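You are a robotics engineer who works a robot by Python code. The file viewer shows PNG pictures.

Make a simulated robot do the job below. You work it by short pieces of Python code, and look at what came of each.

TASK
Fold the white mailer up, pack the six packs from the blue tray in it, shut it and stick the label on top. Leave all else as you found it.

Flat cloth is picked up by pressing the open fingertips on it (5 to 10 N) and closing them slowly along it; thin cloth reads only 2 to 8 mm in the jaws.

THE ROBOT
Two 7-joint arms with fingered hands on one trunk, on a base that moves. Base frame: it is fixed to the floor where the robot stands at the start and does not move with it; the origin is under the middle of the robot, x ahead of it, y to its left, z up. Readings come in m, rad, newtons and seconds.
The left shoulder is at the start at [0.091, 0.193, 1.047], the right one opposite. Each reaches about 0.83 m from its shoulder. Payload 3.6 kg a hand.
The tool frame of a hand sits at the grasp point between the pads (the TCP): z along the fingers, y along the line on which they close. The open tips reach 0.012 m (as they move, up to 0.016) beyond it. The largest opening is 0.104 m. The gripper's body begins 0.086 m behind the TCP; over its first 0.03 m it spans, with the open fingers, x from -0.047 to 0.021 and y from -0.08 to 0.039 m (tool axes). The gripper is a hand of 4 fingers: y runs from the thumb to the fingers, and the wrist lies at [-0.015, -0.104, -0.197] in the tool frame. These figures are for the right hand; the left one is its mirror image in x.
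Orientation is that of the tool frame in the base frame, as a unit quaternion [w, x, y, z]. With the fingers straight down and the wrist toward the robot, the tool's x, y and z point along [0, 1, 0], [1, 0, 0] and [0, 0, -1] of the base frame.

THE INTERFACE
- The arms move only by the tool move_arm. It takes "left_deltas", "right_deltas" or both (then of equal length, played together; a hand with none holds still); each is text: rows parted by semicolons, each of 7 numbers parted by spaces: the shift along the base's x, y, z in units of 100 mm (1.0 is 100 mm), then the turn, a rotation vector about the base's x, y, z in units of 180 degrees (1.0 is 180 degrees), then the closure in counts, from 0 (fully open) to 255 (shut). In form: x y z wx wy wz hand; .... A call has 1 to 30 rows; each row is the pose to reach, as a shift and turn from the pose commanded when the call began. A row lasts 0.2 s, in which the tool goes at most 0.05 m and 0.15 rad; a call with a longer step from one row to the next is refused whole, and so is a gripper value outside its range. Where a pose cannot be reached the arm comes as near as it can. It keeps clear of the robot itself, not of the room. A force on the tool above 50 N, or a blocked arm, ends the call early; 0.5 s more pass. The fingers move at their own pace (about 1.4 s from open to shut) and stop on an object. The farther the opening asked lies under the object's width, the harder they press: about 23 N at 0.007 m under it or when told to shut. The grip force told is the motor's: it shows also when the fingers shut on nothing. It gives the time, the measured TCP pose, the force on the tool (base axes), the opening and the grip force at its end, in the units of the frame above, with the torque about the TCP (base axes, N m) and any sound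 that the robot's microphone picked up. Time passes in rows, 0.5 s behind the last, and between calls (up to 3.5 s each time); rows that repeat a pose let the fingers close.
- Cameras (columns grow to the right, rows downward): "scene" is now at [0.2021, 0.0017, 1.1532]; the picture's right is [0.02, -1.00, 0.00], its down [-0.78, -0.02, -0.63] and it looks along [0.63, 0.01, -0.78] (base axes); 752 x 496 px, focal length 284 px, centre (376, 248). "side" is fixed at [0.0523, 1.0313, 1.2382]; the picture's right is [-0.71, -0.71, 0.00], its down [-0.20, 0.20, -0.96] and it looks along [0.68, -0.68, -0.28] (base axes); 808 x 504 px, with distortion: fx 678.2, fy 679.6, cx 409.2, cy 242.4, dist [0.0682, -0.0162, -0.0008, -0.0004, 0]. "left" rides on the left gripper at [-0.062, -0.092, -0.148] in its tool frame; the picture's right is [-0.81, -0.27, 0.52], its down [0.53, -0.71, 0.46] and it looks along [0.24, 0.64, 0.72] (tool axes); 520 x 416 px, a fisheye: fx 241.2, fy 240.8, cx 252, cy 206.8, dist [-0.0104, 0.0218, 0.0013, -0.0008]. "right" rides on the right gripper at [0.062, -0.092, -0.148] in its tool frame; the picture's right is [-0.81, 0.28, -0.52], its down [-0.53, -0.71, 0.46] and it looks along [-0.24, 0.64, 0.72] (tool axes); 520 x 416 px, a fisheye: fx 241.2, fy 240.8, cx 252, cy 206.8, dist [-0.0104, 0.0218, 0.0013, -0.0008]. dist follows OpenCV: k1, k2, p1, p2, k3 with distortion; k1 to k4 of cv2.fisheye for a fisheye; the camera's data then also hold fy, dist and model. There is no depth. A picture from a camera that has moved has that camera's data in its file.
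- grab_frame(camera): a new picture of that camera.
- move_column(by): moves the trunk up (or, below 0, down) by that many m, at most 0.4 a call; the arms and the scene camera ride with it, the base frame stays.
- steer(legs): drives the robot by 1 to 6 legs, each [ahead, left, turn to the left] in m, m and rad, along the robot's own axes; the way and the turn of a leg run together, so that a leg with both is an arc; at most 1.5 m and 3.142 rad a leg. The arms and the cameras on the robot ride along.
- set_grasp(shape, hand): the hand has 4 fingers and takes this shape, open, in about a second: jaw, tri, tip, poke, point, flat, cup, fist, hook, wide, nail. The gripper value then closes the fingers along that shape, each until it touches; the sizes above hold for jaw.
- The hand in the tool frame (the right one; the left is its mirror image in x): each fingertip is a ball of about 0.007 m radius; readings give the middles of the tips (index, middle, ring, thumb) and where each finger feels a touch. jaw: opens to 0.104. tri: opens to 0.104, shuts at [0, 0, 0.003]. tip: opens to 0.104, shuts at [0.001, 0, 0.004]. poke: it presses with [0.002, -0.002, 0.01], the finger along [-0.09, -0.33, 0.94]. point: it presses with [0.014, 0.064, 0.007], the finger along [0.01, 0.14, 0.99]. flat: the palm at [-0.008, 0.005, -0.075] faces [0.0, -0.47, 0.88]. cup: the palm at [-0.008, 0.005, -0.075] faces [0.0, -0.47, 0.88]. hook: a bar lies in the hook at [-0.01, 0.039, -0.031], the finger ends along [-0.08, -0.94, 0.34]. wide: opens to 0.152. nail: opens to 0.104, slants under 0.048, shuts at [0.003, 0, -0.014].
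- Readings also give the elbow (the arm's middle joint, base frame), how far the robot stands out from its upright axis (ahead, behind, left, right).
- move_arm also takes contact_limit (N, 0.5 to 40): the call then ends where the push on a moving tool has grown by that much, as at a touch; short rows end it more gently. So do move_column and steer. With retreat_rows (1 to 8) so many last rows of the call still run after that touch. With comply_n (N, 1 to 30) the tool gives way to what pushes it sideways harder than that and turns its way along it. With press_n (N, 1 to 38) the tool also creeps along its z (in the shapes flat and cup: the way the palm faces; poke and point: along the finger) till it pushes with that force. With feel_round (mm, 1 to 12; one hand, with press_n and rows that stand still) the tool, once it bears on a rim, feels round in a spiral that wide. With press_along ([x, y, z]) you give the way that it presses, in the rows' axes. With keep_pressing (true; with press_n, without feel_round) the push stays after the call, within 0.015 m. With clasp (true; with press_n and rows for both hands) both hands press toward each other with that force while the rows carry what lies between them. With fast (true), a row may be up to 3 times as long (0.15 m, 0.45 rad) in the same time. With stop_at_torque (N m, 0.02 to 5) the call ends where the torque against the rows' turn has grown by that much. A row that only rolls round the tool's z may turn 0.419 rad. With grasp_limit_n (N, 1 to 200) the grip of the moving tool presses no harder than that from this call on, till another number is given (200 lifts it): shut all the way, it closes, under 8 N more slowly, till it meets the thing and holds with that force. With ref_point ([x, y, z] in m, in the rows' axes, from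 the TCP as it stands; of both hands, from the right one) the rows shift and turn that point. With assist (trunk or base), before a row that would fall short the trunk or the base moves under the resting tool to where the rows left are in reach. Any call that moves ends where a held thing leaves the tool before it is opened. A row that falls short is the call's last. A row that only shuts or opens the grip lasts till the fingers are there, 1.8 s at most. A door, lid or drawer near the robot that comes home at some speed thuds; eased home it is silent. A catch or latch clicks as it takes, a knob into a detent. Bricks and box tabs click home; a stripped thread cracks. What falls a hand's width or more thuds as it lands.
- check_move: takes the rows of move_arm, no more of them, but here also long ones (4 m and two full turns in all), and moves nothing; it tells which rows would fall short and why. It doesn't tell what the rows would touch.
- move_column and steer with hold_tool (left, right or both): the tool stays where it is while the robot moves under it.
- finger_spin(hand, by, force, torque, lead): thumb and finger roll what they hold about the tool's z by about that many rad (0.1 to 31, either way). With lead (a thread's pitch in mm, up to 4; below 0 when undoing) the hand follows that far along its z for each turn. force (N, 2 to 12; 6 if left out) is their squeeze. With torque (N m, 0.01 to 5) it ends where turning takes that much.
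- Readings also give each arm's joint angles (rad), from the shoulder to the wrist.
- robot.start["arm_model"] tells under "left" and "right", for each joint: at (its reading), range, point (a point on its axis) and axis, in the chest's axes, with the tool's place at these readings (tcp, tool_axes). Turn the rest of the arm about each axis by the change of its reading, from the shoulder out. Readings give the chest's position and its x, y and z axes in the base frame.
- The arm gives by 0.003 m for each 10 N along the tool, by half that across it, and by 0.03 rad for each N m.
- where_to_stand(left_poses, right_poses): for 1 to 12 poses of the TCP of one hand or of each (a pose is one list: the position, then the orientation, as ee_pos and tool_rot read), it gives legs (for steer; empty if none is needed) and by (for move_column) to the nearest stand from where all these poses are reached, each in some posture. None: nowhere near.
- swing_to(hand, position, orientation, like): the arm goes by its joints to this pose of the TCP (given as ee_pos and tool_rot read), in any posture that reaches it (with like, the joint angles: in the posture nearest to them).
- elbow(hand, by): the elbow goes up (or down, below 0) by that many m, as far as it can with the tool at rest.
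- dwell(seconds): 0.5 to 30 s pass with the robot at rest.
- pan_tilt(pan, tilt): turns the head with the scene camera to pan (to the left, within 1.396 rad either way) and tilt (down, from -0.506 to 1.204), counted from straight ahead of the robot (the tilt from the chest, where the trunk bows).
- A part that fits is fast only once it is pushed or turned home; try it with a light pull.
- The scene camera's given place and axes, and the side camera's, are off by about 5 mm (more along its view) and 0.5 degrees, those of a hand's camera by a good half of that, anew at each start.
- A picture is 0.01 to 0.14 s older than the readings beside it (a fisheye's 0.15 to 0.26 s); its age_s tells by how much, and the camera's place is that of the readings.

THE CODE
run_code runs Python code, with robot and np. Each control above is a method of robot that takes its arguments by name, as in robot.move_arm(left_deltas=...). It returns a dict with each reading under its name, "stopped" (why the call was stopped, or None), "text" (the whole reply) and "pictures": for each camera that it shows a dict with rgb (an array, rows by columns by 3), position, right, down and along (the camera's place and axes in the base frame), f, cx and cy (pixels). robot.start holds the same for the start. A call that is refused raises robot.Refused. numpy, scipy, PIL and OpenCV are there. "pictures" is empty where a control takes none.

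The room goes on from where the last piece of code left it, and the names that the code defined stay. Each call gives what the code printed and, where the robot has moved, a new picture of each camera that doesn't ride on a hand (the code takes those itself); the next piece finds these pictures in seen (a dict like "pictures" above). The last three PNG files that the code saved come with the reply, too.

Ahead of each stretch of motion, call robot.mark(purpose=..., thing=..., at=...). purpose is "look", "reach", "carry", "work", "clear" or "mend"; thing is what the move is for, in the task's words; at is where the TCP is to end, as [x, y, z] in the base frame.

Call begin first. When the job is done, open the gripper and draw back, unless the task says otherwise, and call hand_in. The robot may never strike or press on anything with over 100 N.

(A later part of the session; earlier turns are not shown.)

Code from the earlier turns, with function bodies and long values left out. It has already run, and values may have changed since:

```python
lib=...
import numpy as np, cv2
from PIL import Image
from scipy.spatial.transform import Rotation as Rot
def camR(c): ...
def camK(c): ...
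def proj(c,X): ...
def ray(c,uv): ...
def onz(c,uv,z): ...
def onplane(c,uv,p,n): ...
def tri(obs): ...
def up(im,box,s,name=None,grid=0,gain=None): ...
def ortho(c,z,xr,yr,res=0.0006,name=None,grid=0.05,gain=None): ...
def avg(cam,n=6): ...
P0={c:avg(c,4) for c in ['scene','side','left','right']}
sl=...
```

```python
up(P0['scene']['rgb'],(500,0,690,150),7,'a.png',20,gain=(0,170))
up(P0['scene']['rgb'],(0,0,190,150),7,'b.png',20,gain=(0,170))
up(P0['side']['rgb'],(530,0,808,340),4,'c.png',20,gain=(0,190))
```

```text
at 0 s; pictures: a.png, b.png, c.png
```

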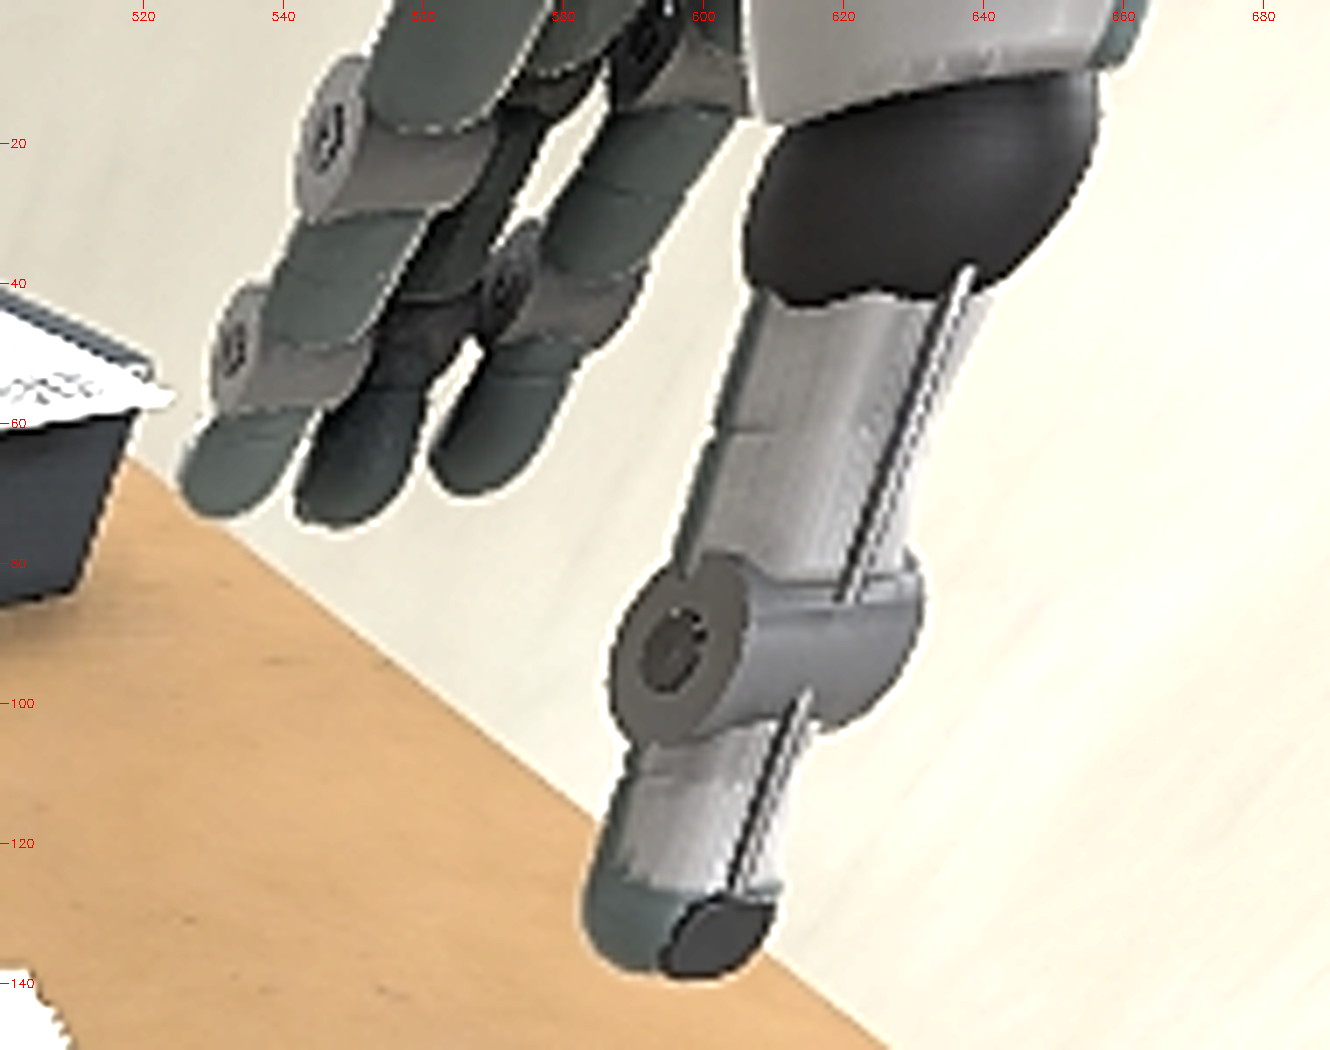

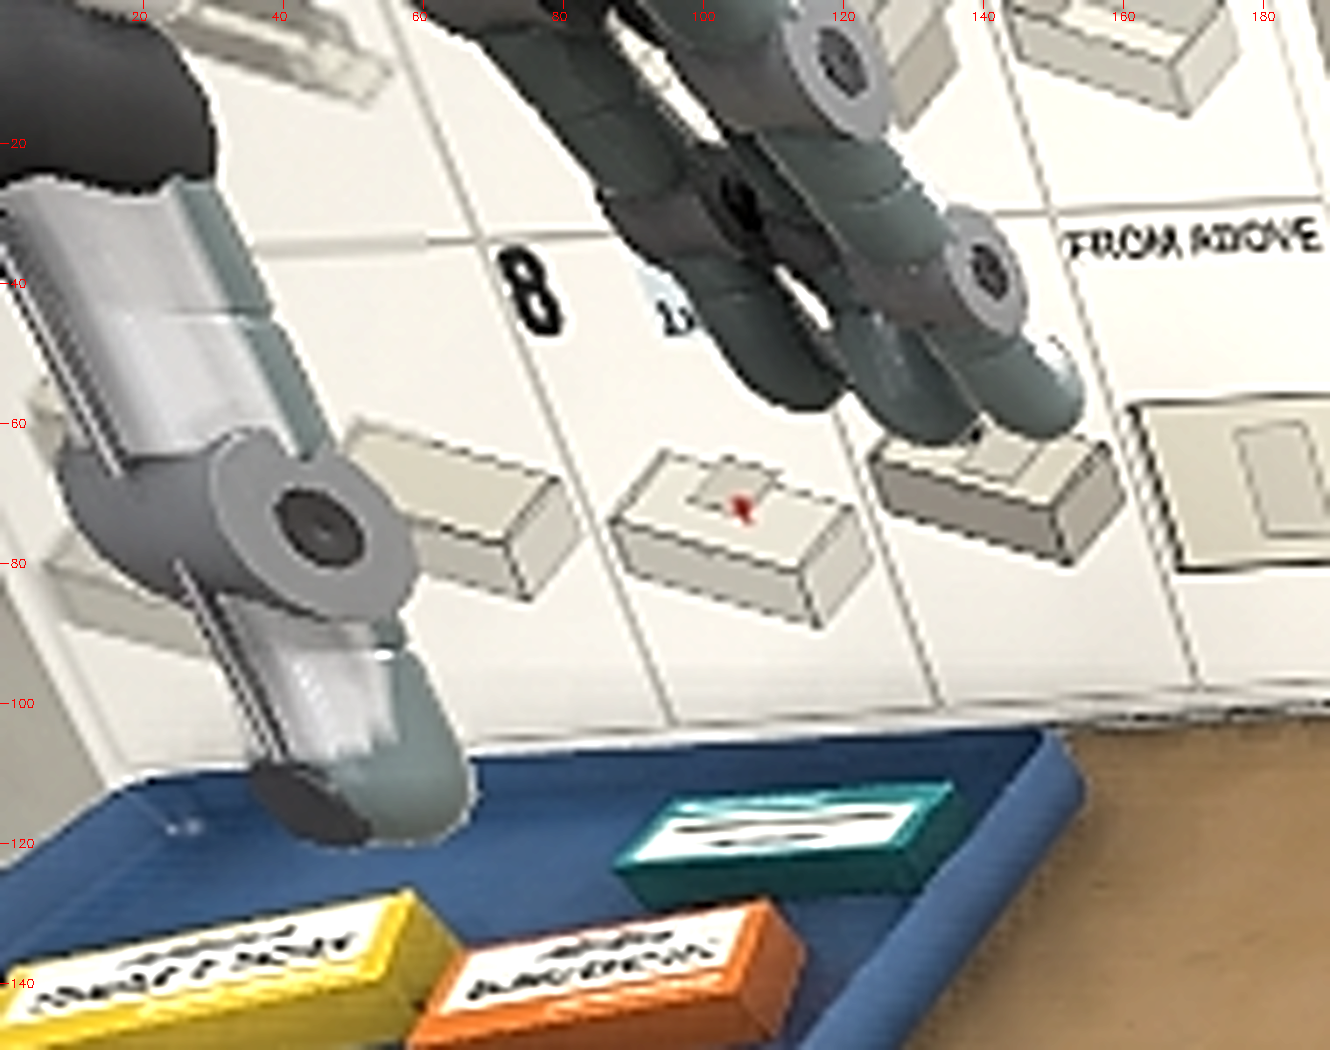

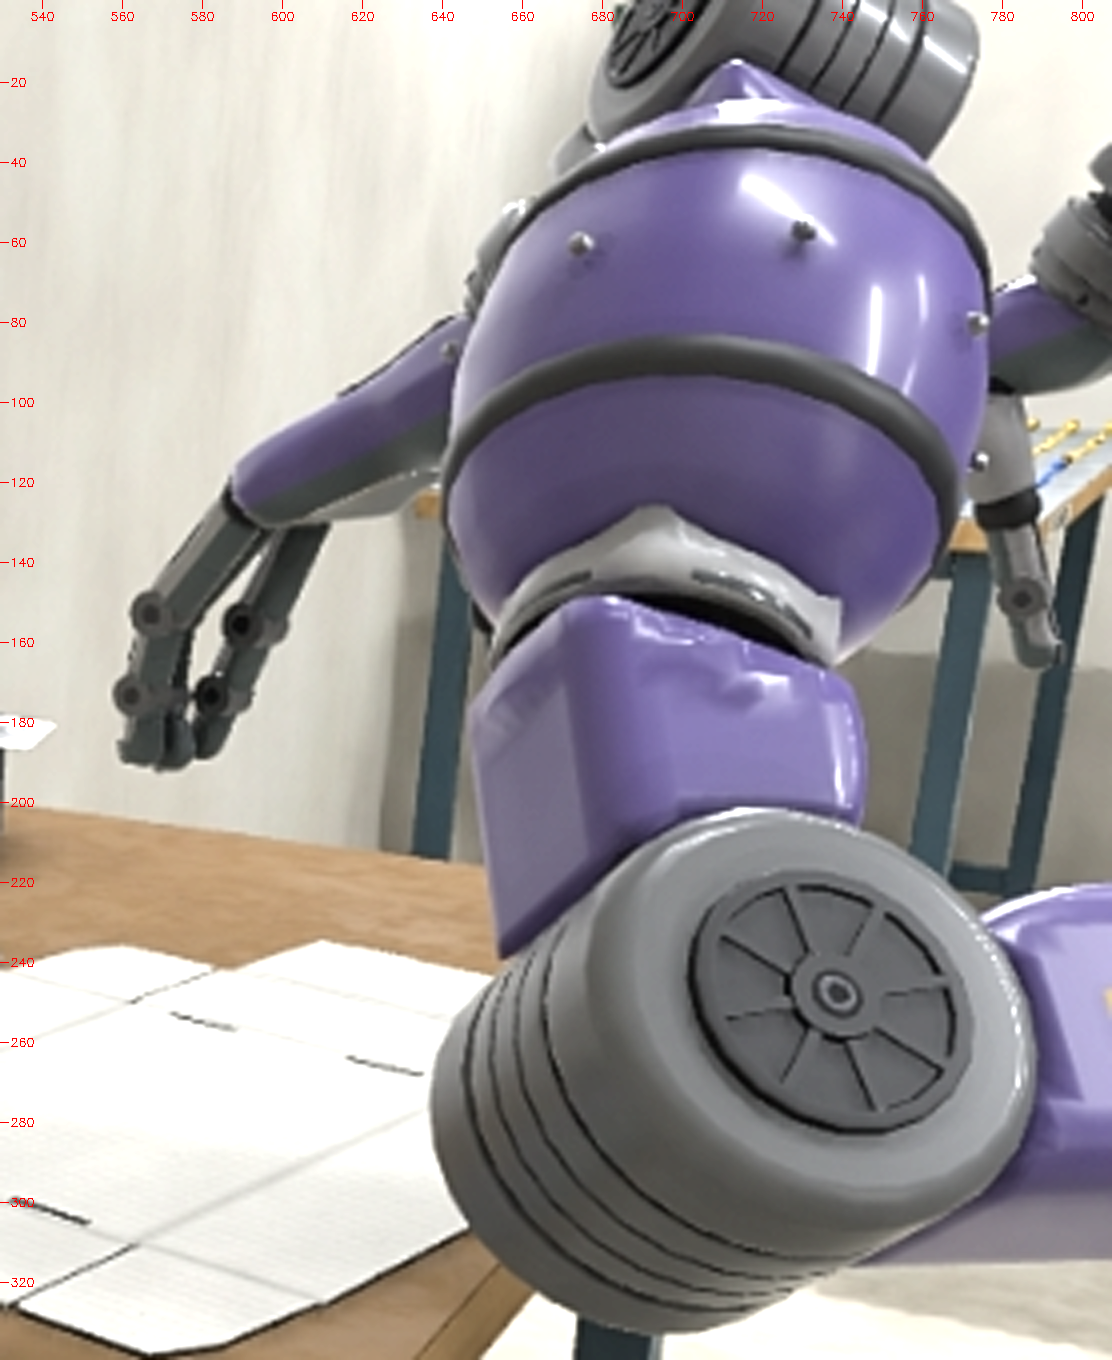

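```python
lib2 = r'''
from scipy.spatial.transform import Slerp
from scipy.optimize import least_squares
AM=robot.start['arm_model']
def q2R(q): return Rot.from_quat([q[1],q[2],q[3],q[0]]).as_matrix()
def R2q(R):
    q=Rot.from_matrix(R).as_quat(); return [q[3],q[0],q[1],q[2]]
def rv(a,deg): 
    a=np.array(a,float); return Rot.from_rotvec(a/np.linalg.norm(a)*np.radians(deg)).as_matrix()
def Rx(d): return rv([1,0,0],d)
def Ry(d): return rv([0,1,0],d)
def Rz(d): return rv([0,0,1],d)
RD=np.array([[0,1,0],[1,0,0],[0,0,-1.]]).T
def ori(yaw=0,pitch=0,roll=0):
    "yaw about base z; pitch>0 swings the fingers (tool z) toward tool +y; roll>0 swings tool z toward tool +x"
    return Rz(yaw)@RD@Rx(-pitch)@Ry(roll)
def _rod(a,t):
    K=np.array([[0,-a[2],a[1]],[a[2],0,-a[0]],[-a[1],a[0],0]]); return np.eye(3)+np.sin(t)*K+(1-np.cos(t))*K@K
_AM={h:{k:np.array(v,float) for k,v in AM[h].items()} for h in AM}
for h in _AM: _AM[h]['axis']/=np.linalg.norm(_AM[h]['axis'],axis=1)[:,None]
def fk(h,q,chest):
    m=_AM[h]; R=np.eye(3); t=np.zeros(3); pts=[]; axs=[]
    cp,cR=chest
    for i in range(7):
        pts.append(cp+cR@(R@m['point'][i]+t)); axs.append(cR@R@m['axis'][i])
        Ri=_rod(m['axis'][i],q[i]-m['at'][i]); t=t+R@(m['point'][i]-Ri@m['point'][i]); R=R@Ri
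    return cp+cR@(R@m['tcp']+t), cR@R@m['tool_axes'].T, np.array(pts), np.array(axs)
def ik(h,p,R,q0,chest,it=60):
    m=_AM[h]; lo,hi=m['range'][:,0]+.01,m['range'][:,1]-.01; q=np.clip(np.array(q0,float),lo,hi)
    for k in range(it):
        pp,RR,pts,axs=fk(h,q,chest)
        e=np.r_[p-pp,0.2*Rot.from_matrix(R@RR.T).as_rotvec()]
        if np.linalg.norm(e)<2e-4 and k>3: break
        J=np.r_[np.cross(axs,pp-pts).T,0.2*axs.T]
        W=np.ones(7)
        for rep in range(3):
            Jw=J*W; Ji=Jw.T@np.linalg.inv(Jw@Jw.T+2e-4*np.eye(6)); 
            mid=(lo+hi)/2; g=-0.1*((q-mid)/((hi-lo)/2))**7*(k<it-15)
            dq=W*(Ji@e+(np.eye(7)-Ji@Jw)@g)
            bad=((q+dq>hi)|(q+dq<lo))&(W>0)
            if not bad.any(): break
            W[bad]=0
        dq*=min(1,0.3/max(1e-9,np.abs(dq).max())); q=np.clip(q+dq,lo,hi)
    pp,RR,pts,axs=fk(h,q,chest)
    return q,np.linalg.norm(p-pp),np.degrees(np.linalg.norm(Rot.from_matrix(R@RR.T).as_rotvec())),pts
def chest_of(r): return np.array(r['chest position']),np.array(r['chest axes']).T
class S: pass
st=S(); st.r=robot.start; st.cmd={}; st.g={'left':0,'right':0}; st.log=[]
def meas(h,r=None):
    r=r or st.r; return np.array(r[h+'_ee_pos']),q2R(r[h+'_tool_rot'])
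def sync(h): st.cmd[h]=meas(h)
for h in ('left','right'): sync(h)
def tips(h,r=None):
    r=r or st.r; p,R=meas(h,r); return p+np.array(r[h+'_fingertips'])@R.T
def show(r=None,hs=('left','right')):
    r=r or st.r
    print('t',r.get('time'),'stopped:',r.get('stopped'))
    known=set(robot.start.keys())
    for h in hs:
        print(' ',h,'p',np.array(r[h+'_ee_pos']),'F',r[h+'_contact_force'],'T',r[h+'_wrist_torque'],'w',r[h+'_width'],'gf',r[h+'_gripper_force'],'q',r[h+'_joint angles'])
    ex={k:v for k,v in r.items() if k not in known}
    if ex: print('  extra',ex)
    keys=tuple(k for k in r.keys())
    for ln in r['text'].split('\n'):
        if ln.strip() and not ln.startswith(keys): print('  |',ln)
def interp(start,wps,step=0.04,astep=0.13):
    "start,(p,R,g); wps list of (p,R,g[,n]) -> rows"
    out=[]; p0,R0,g0=start
    for w in wps:
        p1=np.array(w[0],float) if w[0] is not None else p0; R1=w[1] if w[1] is not None else R0
        g1=w[2] if len(w)>2 and w[2] is not None else g0
        v=Rot.from_matrix(R1@R0.T).as_rotvec()
        n=max(1,int(np.ceil(np.linalg.norm(p1-p0)/step-1e-9)),int(np.ceil(np.linalg.norm(v)/astep-1e-9)),w[3] if len(w)>3 else 1)
        for i in range(1,n+1):
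            s=i/n; out.append((p0+(p1-p0)*s,Rot.from_rotvec(v*s).as_matrix()@R0,g0+(g1-g0)*s))
        p0,R0,g0=p1,R1,g1
    return out
def cur(h): return (st.cmd[h][0],st.cmd[h][1],st.g[h])
def path(h,wps,**k): return interp(cur(h),wps,**k)
def rowtext(h,rows):
    p0,R0=st.cmd[h]; L=[]
    for p,R,g in rows:
        v=Rot.from_matrix(R@R0.T).as_rotvec()/np.pi; d=(p-p0)*10
        L.append('%.5f %.5f %.5f %.5f %.5f %.5f %d'%(*d,*v,int(round(g))))
    return '; '.join(L)
def pad(rows,n): return list(rows)+[rows[-1]]*(n-len(rows))
def check(left=None,right=None):
    a={}; n=max(len(left or []),len(right or []))
    idx=np.unique(np.round(np.linspace(0,n-1,min(n,30))).astype(int))
    if left: a['left_deltas']=rowtext('left',[pad(left,n)[i] for i in idx])
    if right: a['right_deltas']=rowtext('right',[pad(right,n)[i] for i in idx])
    t=robot.check_move(**a)['text']; print('check:',t); return t
def go(left=None,right=None,quiet=False,**k):
    n=max(len(left or []),len(right or [])); R_={'left':pad(left,n) if left else None,'right':pad(right,n) if right else None}
    nch=int(np.ceil(n/30)); sz=int(np.ceil(n/nch))
    for i in range(0,n,sz):
        a={h+'_deltas':rowtext(h,R_[h][i:i+sz]) for h in R_ if R_[h]}
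        r=robot.move_arm(**a,**k); st.r=r; st.log.append(r)
        for h in R_:
            if R_[h]:
                p,R,g=R_[h][i:i+sz][-1]; st.g[h]=g
                if r['stopped'] or 'press_n' in k or 'comply_n' in k: sync(h)
                else: st.cmd[h]=(p,R)
        if r['stopped']: break
    if not quiet: show(r,[h for h in R_ if R_[h]])
    return r
def did(r,resync=('left','right')):
    st.r=r; st.log.append(r)
    for h in resync: sync(h)
    show(r); return r
def grab(cam): return robot.grab_frame(camera=cam)['pictures'][cam]
def simik(h,rows,q0=None,chest=None,every=1,verbose=True):
    q=np.array(st.r[h+'_joint angles']) if q0 is None else q0; chest=chest or chest_of(st.r); out=[]
    for i,(p,R,g) in enumerate(rows):
        q,ep,er,pts=ik(h,p,R,q,chest); out.append((q,ep,er,pts))
        if verbose and (i%every==0 or i==len(rows)-1 or ep>0.002 or er>1): print(i,np.round(q,2),'%.4f %.1f'%(ep,er),'elb',np.round(pts[3],2),'wr',np.round(pts[5],2))
    return out
'''
open('lib2.py','w').write(lib2); exec(lib2)
for h in ('left','right'):
    p,R,pts,axs=fk(h,st.r[h+'_joint angles'],chest_of(st.r)); print(p,meas(h)[0],pts[1],pts[3],pts[5])
def pose(p,R): return list(map(float,p))+list(map(float,R2q(R)))
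r=robot.where_to_stand(left_poses=[pose([.64,.12,.865],ori(-70))],right_poses=[pose([.54,0,.875],ori(0,10)),pose([.65,0,.93],ori(0,10))]); print(r['text'])
r=robot.where_to_stand(left_poses=[pose([.64,.12,.865],ori(-70))],right_poses=[pose([.90,-.09,.885],ori(-90,-20)),pose([.90,-.13,.94],ori(-90,-70))]); print(r['text'])
```

```text
[0.4668 0.2525 1.061 ] [0.4659 0.251  1.0611] [0.0917 0.1931 1.0475] [0.2767 0.446  1.0475] [0.3625 0.2674 1.2584]
[ 0.4572 -0.1431  1.0566] [ 0.4567 -0.1434  1.0551] [ 0.0917 -0.1921  1.0475] [ 0.328  -0.3939  1.0881] [ 0.3526 -0.1578  1.2538]
legs: [[0.075, 0.0, 0.0]]
by: 0.0
legs: [[0.3, 0.0, 0.0], [0.0, 0.0, 0.262]]
by: 0.0
at 0 s; pictures: scene, side
```

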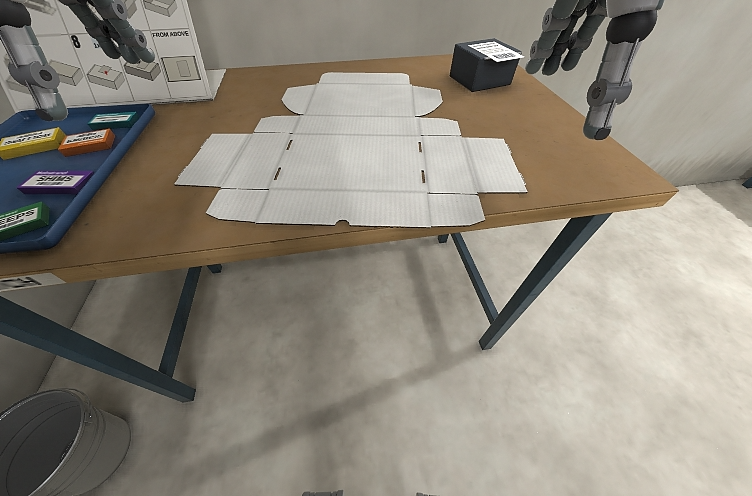

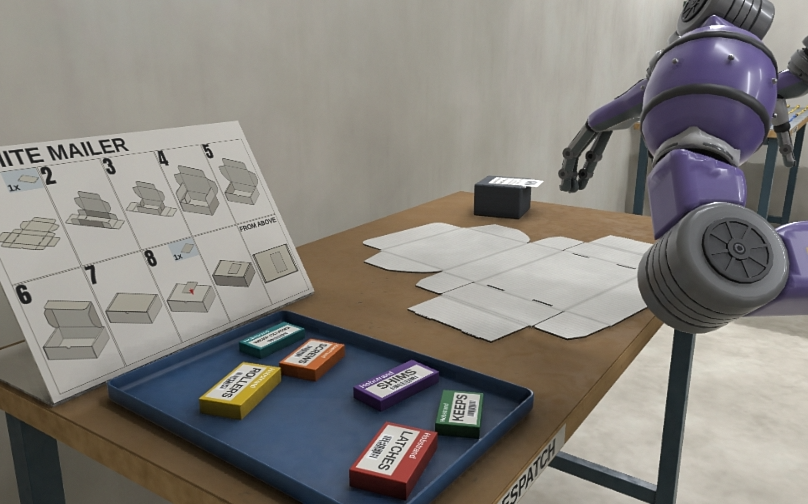

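```python
def chest_at(x,y,z,bow,hd=0): return np.array([x,y,z]),Rz(hd)@Ry(bow)
def scan(h,p,chest,yaws,pitches,roll=0,q0=None):
    for pt in pitches:
        s='pitch %4d: '%pt
        for yw in yaws:
            q=np.array(st.r[h+'_joint angles']) if q0 is None else q0
            pp,RR,_,_=fk(h,q,chest)
            rows=interp((pp,RR,0),[(p,ori(yw*.5,pt*.5,roll*.5),0),(p,ori(yw,pt,roll),0)],step=.1,astep=.4)
            for a,b,g in rows: q,ep,er,pts=ik(h,a,b,q,chest,it=30)
            s+='[%4d: %s q5 %.1f q6 %.1f q7 %.1f ez %.2f] '%(yw,'ok' if ep<.003 and er<2 else 'XX',q[4],q[5],q[6],pts[3][2])
        print(s)
ch=chest_at(.33,.05,1.22,20)
scan('right',np.array([.90,-.12,.88]),ch,[-135,-90,-45,0,45,90],[-70,-40,-15,15,45])
print()
scan('right',np.array([.65,-.15,.90]),ch,[-135,-90,-45,0,45,90],[-70,-40,-15,15,45])
print()
scan('left',np.array([.64,.12,.865]),ch,[-90,-60,-30,0,45,90],[0,20])
```

```text
pitch  -70: [-135: ok q5 -1.8 q6 0.9 q7 -0.2 ez 1.10] [ -90: ok q5 -1.3 q6 1.3 q7 -1.5 ez 1.10] [ -45: XX q5 -1.5 q6 1.6 q7 -2.3 ez 1.13] [   0: XX q5 -1.8 q6 1.7 q7 -2.8 ez 1.14] [  45: XX q5 -1.9 q6 1.6 q7 -2.7 ez 1.16] [  90: XX q5 -2.1 q6 1.5 q7 -3.0 ez 1.18] 
pitch  -40: [-135: ok q5 -1.8 q6 1.4 q7 -0.1 ez 1.13] [ -90: ok q5 -1.8 q6 1.4 q7 -1.1 ez 1.14] [ -45: ok q5 -1.7 q6 1.5 q7 -2.0 ez 1.14] [   0: XX q5 -1.6 q6 1.4 q7 -3.0 ez 1.15] [  45: XX q5 -1.8 q6 1.3 q7 -2.9 ez 1.17] [  90: XX q5 -2.2 q6 1.3 q7 -3.0 ez 1.16] 
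pitch  -15: [-135: ok q5 -1.8 q6 1.8 q7 -0.4 ez 1.15] [ -90: ok q5 -2.0 q6 1.7 q7 -0.9 ez 1.15] [ -45: ok q5 -2.1 q6 1.4 q7 -1.5 ez 1.14] [   0: ok q5 -2.0 q6 1.1 q7 -2.4 ez 1.14] [  45: XX q5 -1.8 q6 0.6 q7 -2.8 ez 1.23] [  90: XX q5 -2.2 q6 0.7 q7 -3.0 ez 1.21] 
pitch   15: [-135: XX q5 -1.3 q6 1.8 q7 -0.4 ez 1.16] [ -90: ok q5 -2.2 q6 1.8 q7 -0.9 ez 1.13] [ -45: ok q5 -2.6 q6 1.6 q7 -1.1 ez 1.14] [   0: ok q5 -2.8 q6 1.0 q7 -1.8 ez 1.11] [  45: ok q5 -2.5 q6 -0.2 q7 -2.1 ez 1.23] [  90: XX q5 -2.5 q6 -0.6 q7 -2.6 ez 1.16] 
pitch   45: [-135: XX q5 -1.6 q6 2.0 q7 -0.5 ez 1.14] [ -90: XX q5 -2.2 q6 1.9 q7 -0.8 ez 1.12] [ -45: ok q5 -2.7 q6 1.8 q7 -0.7 ez 1.15] [   0: XX q5 -2.8 q6 1.1 q7 -1.3 ez 1.21] [  45: ok q5 -2.7 q6 -0.4 q7 -2.4 ez 1.08] [  90: XX q5 -2.6 q6 -1.5 q7 -2.2 ez 1.12] 

pitch  -70: [-135: ok q5 -2.4 q6 0.6 q7 0.4 ez 1.19] [ -90: ok q5 -1.3 q6 0.9 q7 -1.2 ez 1.18] [ -45: ok q5 -1.2 q6 1.4 q7 -1.8 ez 1.15] [   0: ok q5 -1.4 q6 1.7 q7 -2.4 ez 1.14] [  45: ok q5 -1.6 q6 1.8 q7 -2.8 ez 1.15] [  90: XX q5 -1.6 q6 1.2 q7 -3.0 ez 1.30] 
pitch  -40: [-135: ok q5 -1.9 q6 1.4 q7 0.4 ez 1.17] [ -90: ok q5 -1.8 q6 1.3 q7 -0.5 ez 1.18] [ -45: ok q5 -1.8 q6 1.4 q7 -1.4 ez 1.17] [   0: ok q5 -1.8 q6 1.5 q7 -2.1 ez 1.16] [  45: ok q5 -1.8 q6 1.5 q7 -2.8 ez 1.15] [  90: XX q5 -1.9 q6 1.1 q7 -3.0 ez 1.27] 
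pitch  -15: [-135: ok q5 -1.6 q6 1.6 q7 0.5 ez 1.20] [ -90: ok q5 -1.9 q6 1.7 q7 -0.2 ez 1.19] [ -45: ok q5 -2.2 q6 1.6 q7 -1.0 ez 1.17] [   0: ok q5 -2.3 q6 1.3 q7 -1.9 ez 1.16] [  45: ok q5 -2.0 q6 1.1 q7 -2.8 ez 1.16] [  90: XX q5 -2.3 q6 1.4 q7 -2.9 ez 1.12] 
pitch   15: [-135: ok q5 -1.2 q6 1.8 q7 0.4 ez 1.22] [ -90: ok q5 -1.7 q6 1.9 q7 0.2 ez 1.23] [ -45: ok q5 -2.4 q6 2.0 q7 -0.3 ez 1.21] [   0: XX q5 -2.5 q6 1.0 q7 -2.4 ez 1.05] [  45: ok q5 -2.4 q6 0.3 q7 -2.7 ez 1.19] [  90: XX q5 -2.8 q6 0.0 q7 -2.9 ez 1.18] 
pitch   45: [-135: XX q5 -0.9 q6 2.0 q7 0.2 ez 1.20] [ -90: XX q5 -1.4 q6 1.9 q7 0.2 ez 1.22] [ -45: XX q5 -2.5 q6 2.0 q7 -0.3 ez 1.22] [   0: XX q5 -2.3 q6 1.0 q7 -2.3 ez 1.11] [  45: XX q5 -2.3 q6 -0.6 q7 -3.0 ez 1.19] [  90: XX q5 -2.7 q6 -1.3 q7 -2.7 ez 1.16] 

pitch    0: [ -90: ok q5 1.4 q6 -0.8 q7 -0.5 ez 1.12] [ -60: ok q5 0.8 q6 -0.8 q7 0.5 ez 1.12] [ -30: ok q5 0.3 q6 -1.1 q7 1.4 ez 1.15] [   0: ok q5 0.4 q6 -1.6 q7 2.0 ez 1.14] [  45: ok q5 0.9 q6 -1.9 q7 2.8 ez 1.15] [  90: XX q5 1.5 q6 -1.8 q7 2.9 ez 1.18] 
pitch   20: [ -90: ok q5 2.2 q6 -0.5 q7 -1.3 ez 1.14] [ -60: ok q5 0.1 q6 -0.3 q7 0.9 ez 1.14] [ -30: ok q5 -0.4 q6 -1.1 q7 1.6 ez 1.12] [   0: ok q5 -0.1 q6 -1.9 q7 2.2 ez 1.11] [  45: XX q5 1.0 q6 -1.9 q7 2.7 ez 1.19] [  90: XX q5 1.9 q6 -1.7 q7 3.0 ez 1.24]
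at 0 s; pictures: none, as the robot has not moved
```

```python
robot.mark(purpose='reach',thing='white mailer',at=[0.64,0.12,0.865])
r=did(robot.move_column(by=0.18,hold_tool='both'))
print(r['text'])
```

```text
t 3.3 stopped: None
  left p [0.4659 0.2524 1.0585] F [0.1, -0.6, -0.1] T [-0.02, 0.02, 0.0] w 0.1035 gf 0.0 q [1.386, 1.185, -0.78, 2.232, 1.035, -1.492, 0.895]
  right p [ 0.4566 -0.1425  1.0547] F [-0.4, 0.4, 0.6] T [0.02, -0.02, -0.03] w 0.1039 gf 0.1 q [1.716, 0.92, -1.18, 2.299, -2.187, 1.634, -1.892]
time: 3.3
left_ee_pos: [0.4659, 0.2524, 1.0585]
left_tool_rot: [-0.002, 0.707, 0.707, -0.001]
left_contact_force: [0.1, -0.6, -0.1]
left_wrist_torque: [-0.02, 0.02, 0.0]
left_width: 0.1035
left_gripper_force: 0.0
left_shape: jaw
left_fingertips: [[-0.0062, 0.0578, 0.0022], [0.011, 0.0593, 0.0038], [0.0282, 0.06, -0.0006], [0.0003, -0.0602, 0.0015]]
left_joint angles: [1.386, 1.185, -0.78, 2.232, 1.035, -1.492, 0.895]
left_elbow: [0.1832, 0.4721, 1.1687]
right_ee_pos: [0.4566, -0.1425, 1.0547]
right_tool_rot: [-0.001, 0.707, 0.707, 0.0]
right_contact_force: [-0.4, 0.4, 0.6]
right_wrist_torque: [0.02, -0.02, -0.03]
right_width: 0.1039
right_gripper_force: 0.1
right_shape: jaw
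right_fingertips: [[0.0059, 0.0584, 0.0032], [-0.0103, 0.0584, 0.0036], [-0.0287, 0.0591, -0.0005], [-0.0007, -0.0588, 0.0021]]
right_joint angles: [1.716, 0.92, -1.18, 2.299, -2.187, 1.634, -1.892]
right_elbow: [0.2612, -0.4283, 1.1811]
trunk travel left (down, up): [-0.455, 0.081]
robot x, y, heading: [0.0017, 0.0018, -0.002]
stands out: [0.542, 0.26, 0.549, 0.495]
chest position: [0.0381, -0.001, 1.2324]
chest axes: [[0.9223, 0.0, -0.3865], [0.0, 1.0, 0.0], [0.3865, 0.0, 0.9223]]
head pan, tilt: [0.023, 0.888]
at 3 s; pictures: scene, side
```

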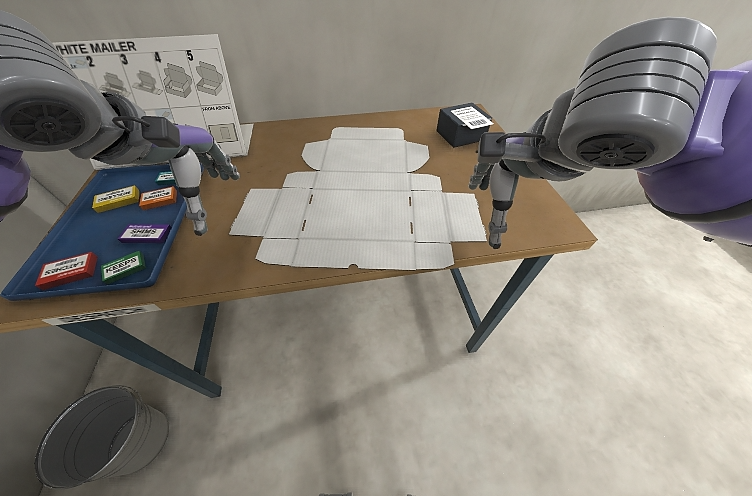

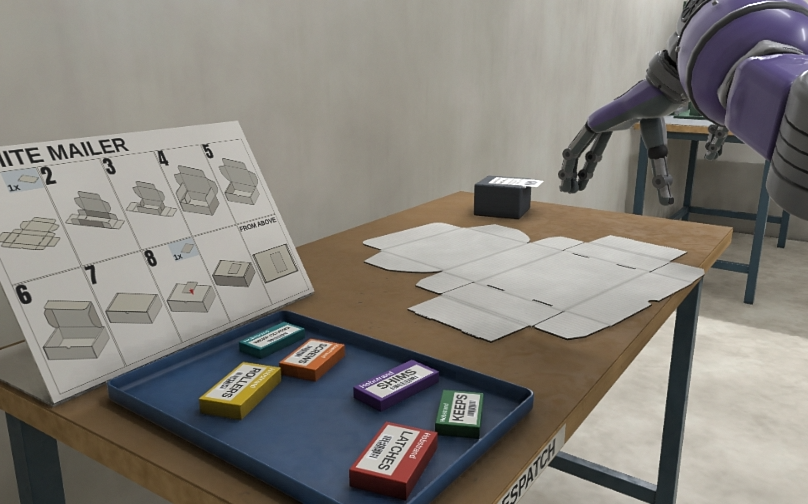

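```python
P1={c:avg(c,4) for c in ['scene','side','left','right']}; r1=st.r
def overlay_tips(c,r,box,s,name):
    o=up(c['rgb'],box,s,None,20,gain=(0,200))
    for h in ('left','right'):
        for t in tips(h,r):
            u=proj(c,t)[0]; d=(t-c['position'])@c['along']
            cv2.circle(o,(int((u[0]-box[0]+.5)*s),int((u[1]-box[1]+.5)*s)),int(0.007/abs(d)*c['f']*s),(255,0,0),1)
    Image.fromarray(o).save(name)
overlay_tips(P1['side'],r1,(540,0,780,220),6,'a.png')
overlay_tips(P1['scene'],r1,(60,80,260,250),6,'b.png')
overlay_tips(P1['scene'],r1,(420,80,620,260),6,'c.png')
print(P1['scene']['position'],P1['scene']['along'])
```

```text
[0.1522 0.0018 1.3369] [ 0.6306  0.014  -0.776 ]
at 3 s; pictures: a.png, b.png, c.png
```

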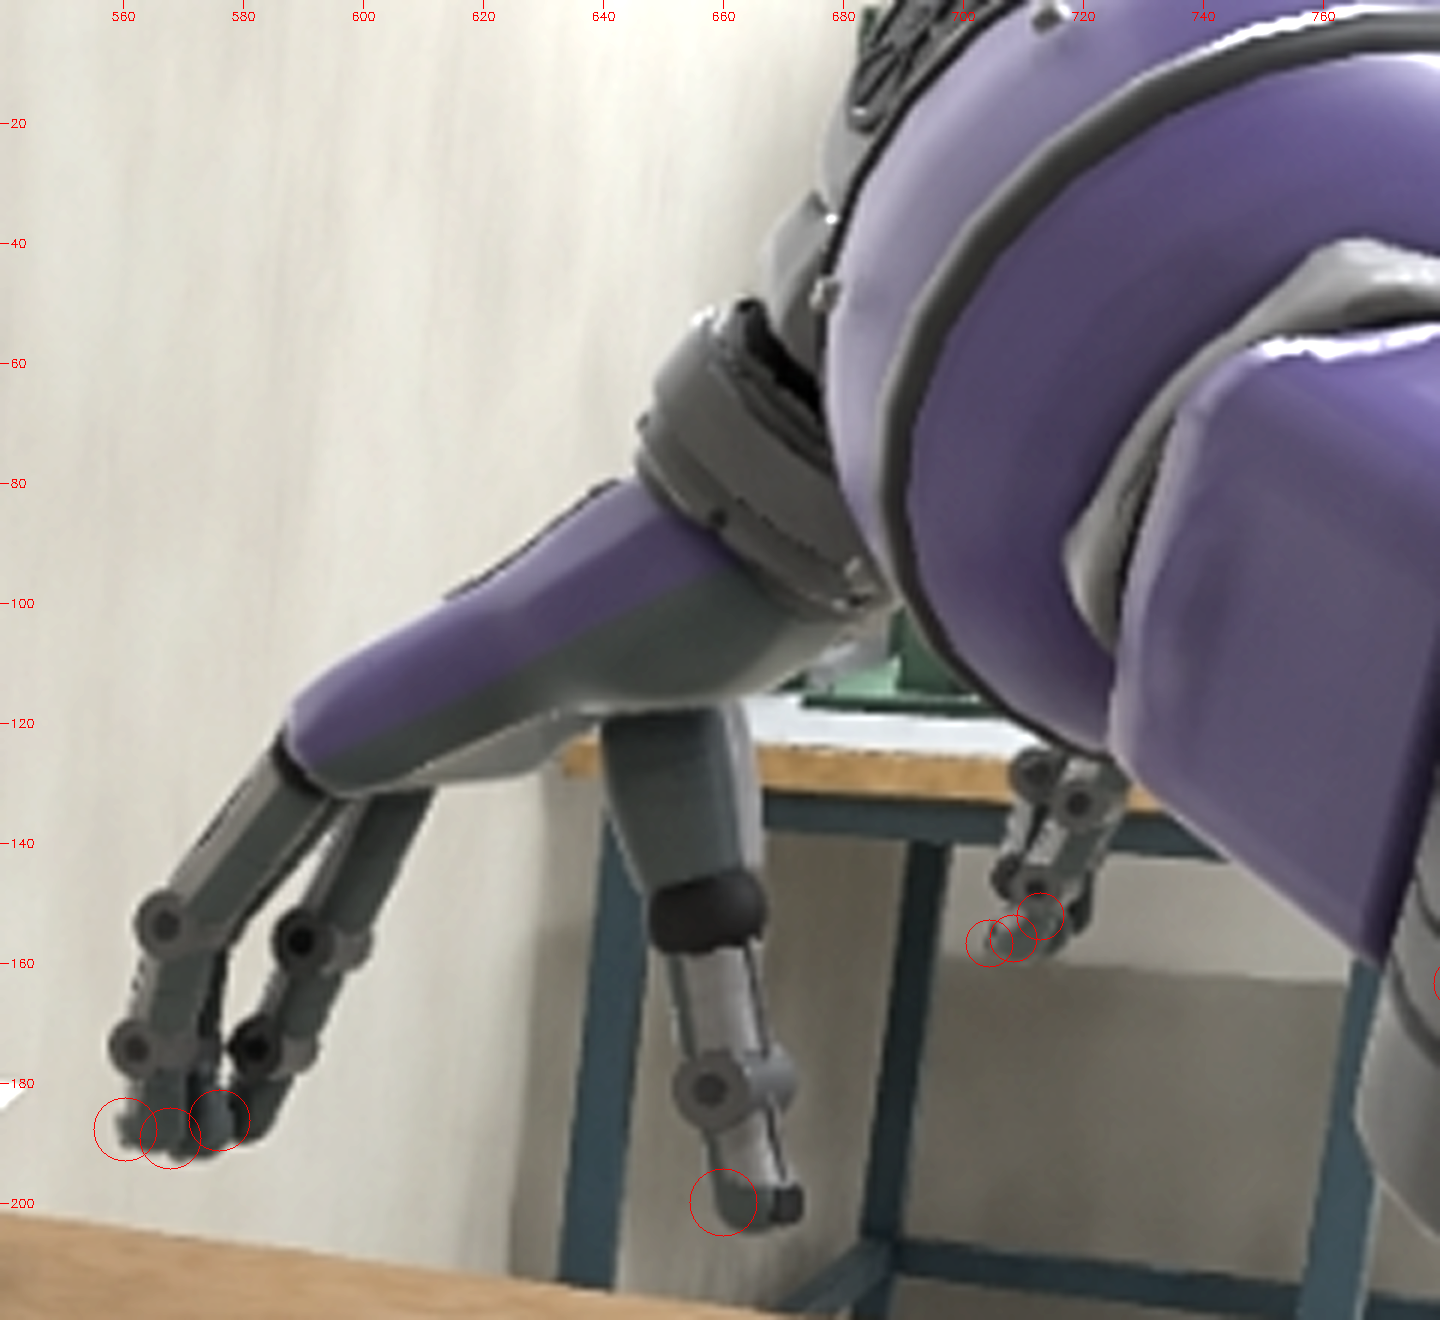

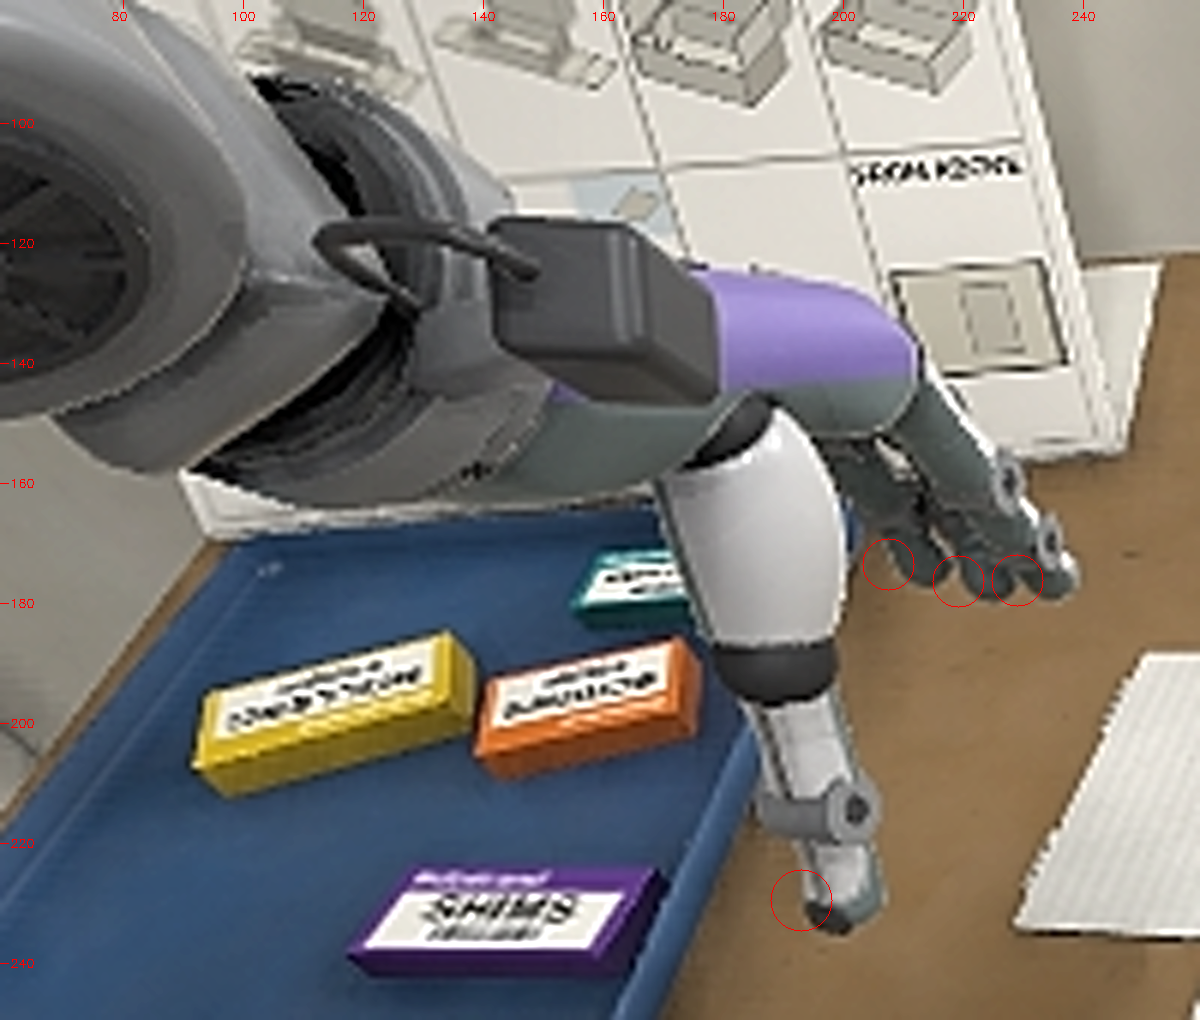

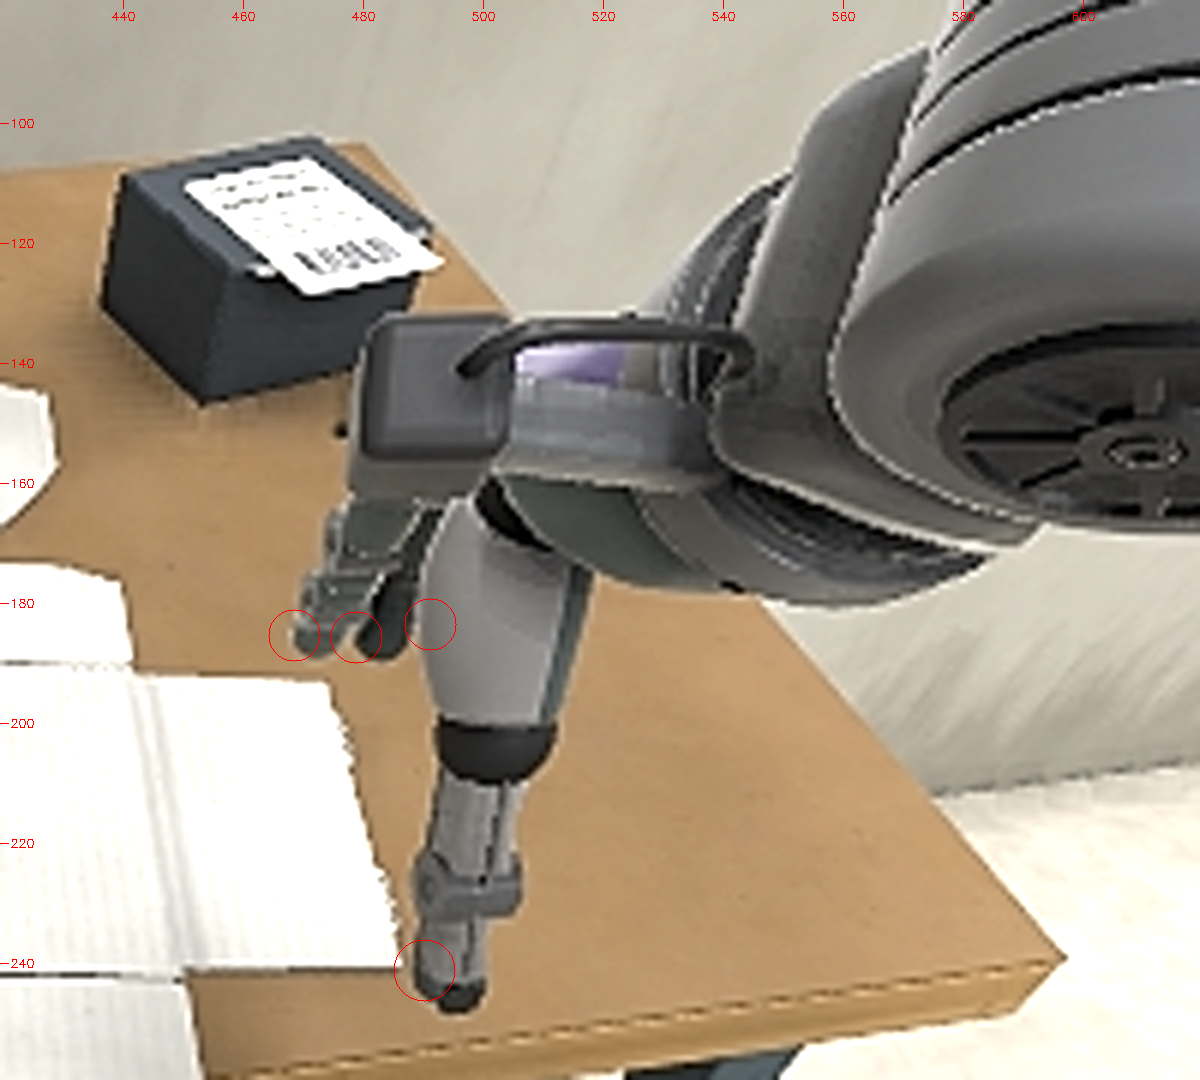

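```python
r=did(robot.steer(legs=[[0.12,0.05,0.0]]))
print(r['robot x, y, heading'],r['chest position'],r['stands out'])
P2={c:avg(c,4) for c in ['scene','side','left','right']}; r2=st.r
up(P2['left']['rgb'],(0,0,520,416),2,'b.png')
up(P2['right']['rgb'],(0,0,520,416),2,'c.png')
```

```text
t 5.2 stopped: None
  left p [0.5867 0.3013 1.0616] F [-0.1, -0.3, 0.9] T [0.01, 0.0, 0.01] w 0.1035 gf 0.1 q [1.388, 1.185, -0.778, 2.232, 1.037, -1.494, 0.894]
  right p [ 0.5763 -0.0949  1.0552] F [-0.1, 0.2, 0.5] T [0.02, -0.02, -0.03] w 0.1039 gf 0.1 q [1.717, 0.92, -1.178, 2.299, -2.187, 1.635, -1.892]
[0.1168, 0.0503, 0.002] [0.1582, 0.0495, 1.2325] [0.542, 0.26, 0.548, 0.495]
at 5 s; pictures: scene, side, b.png, c.png
```

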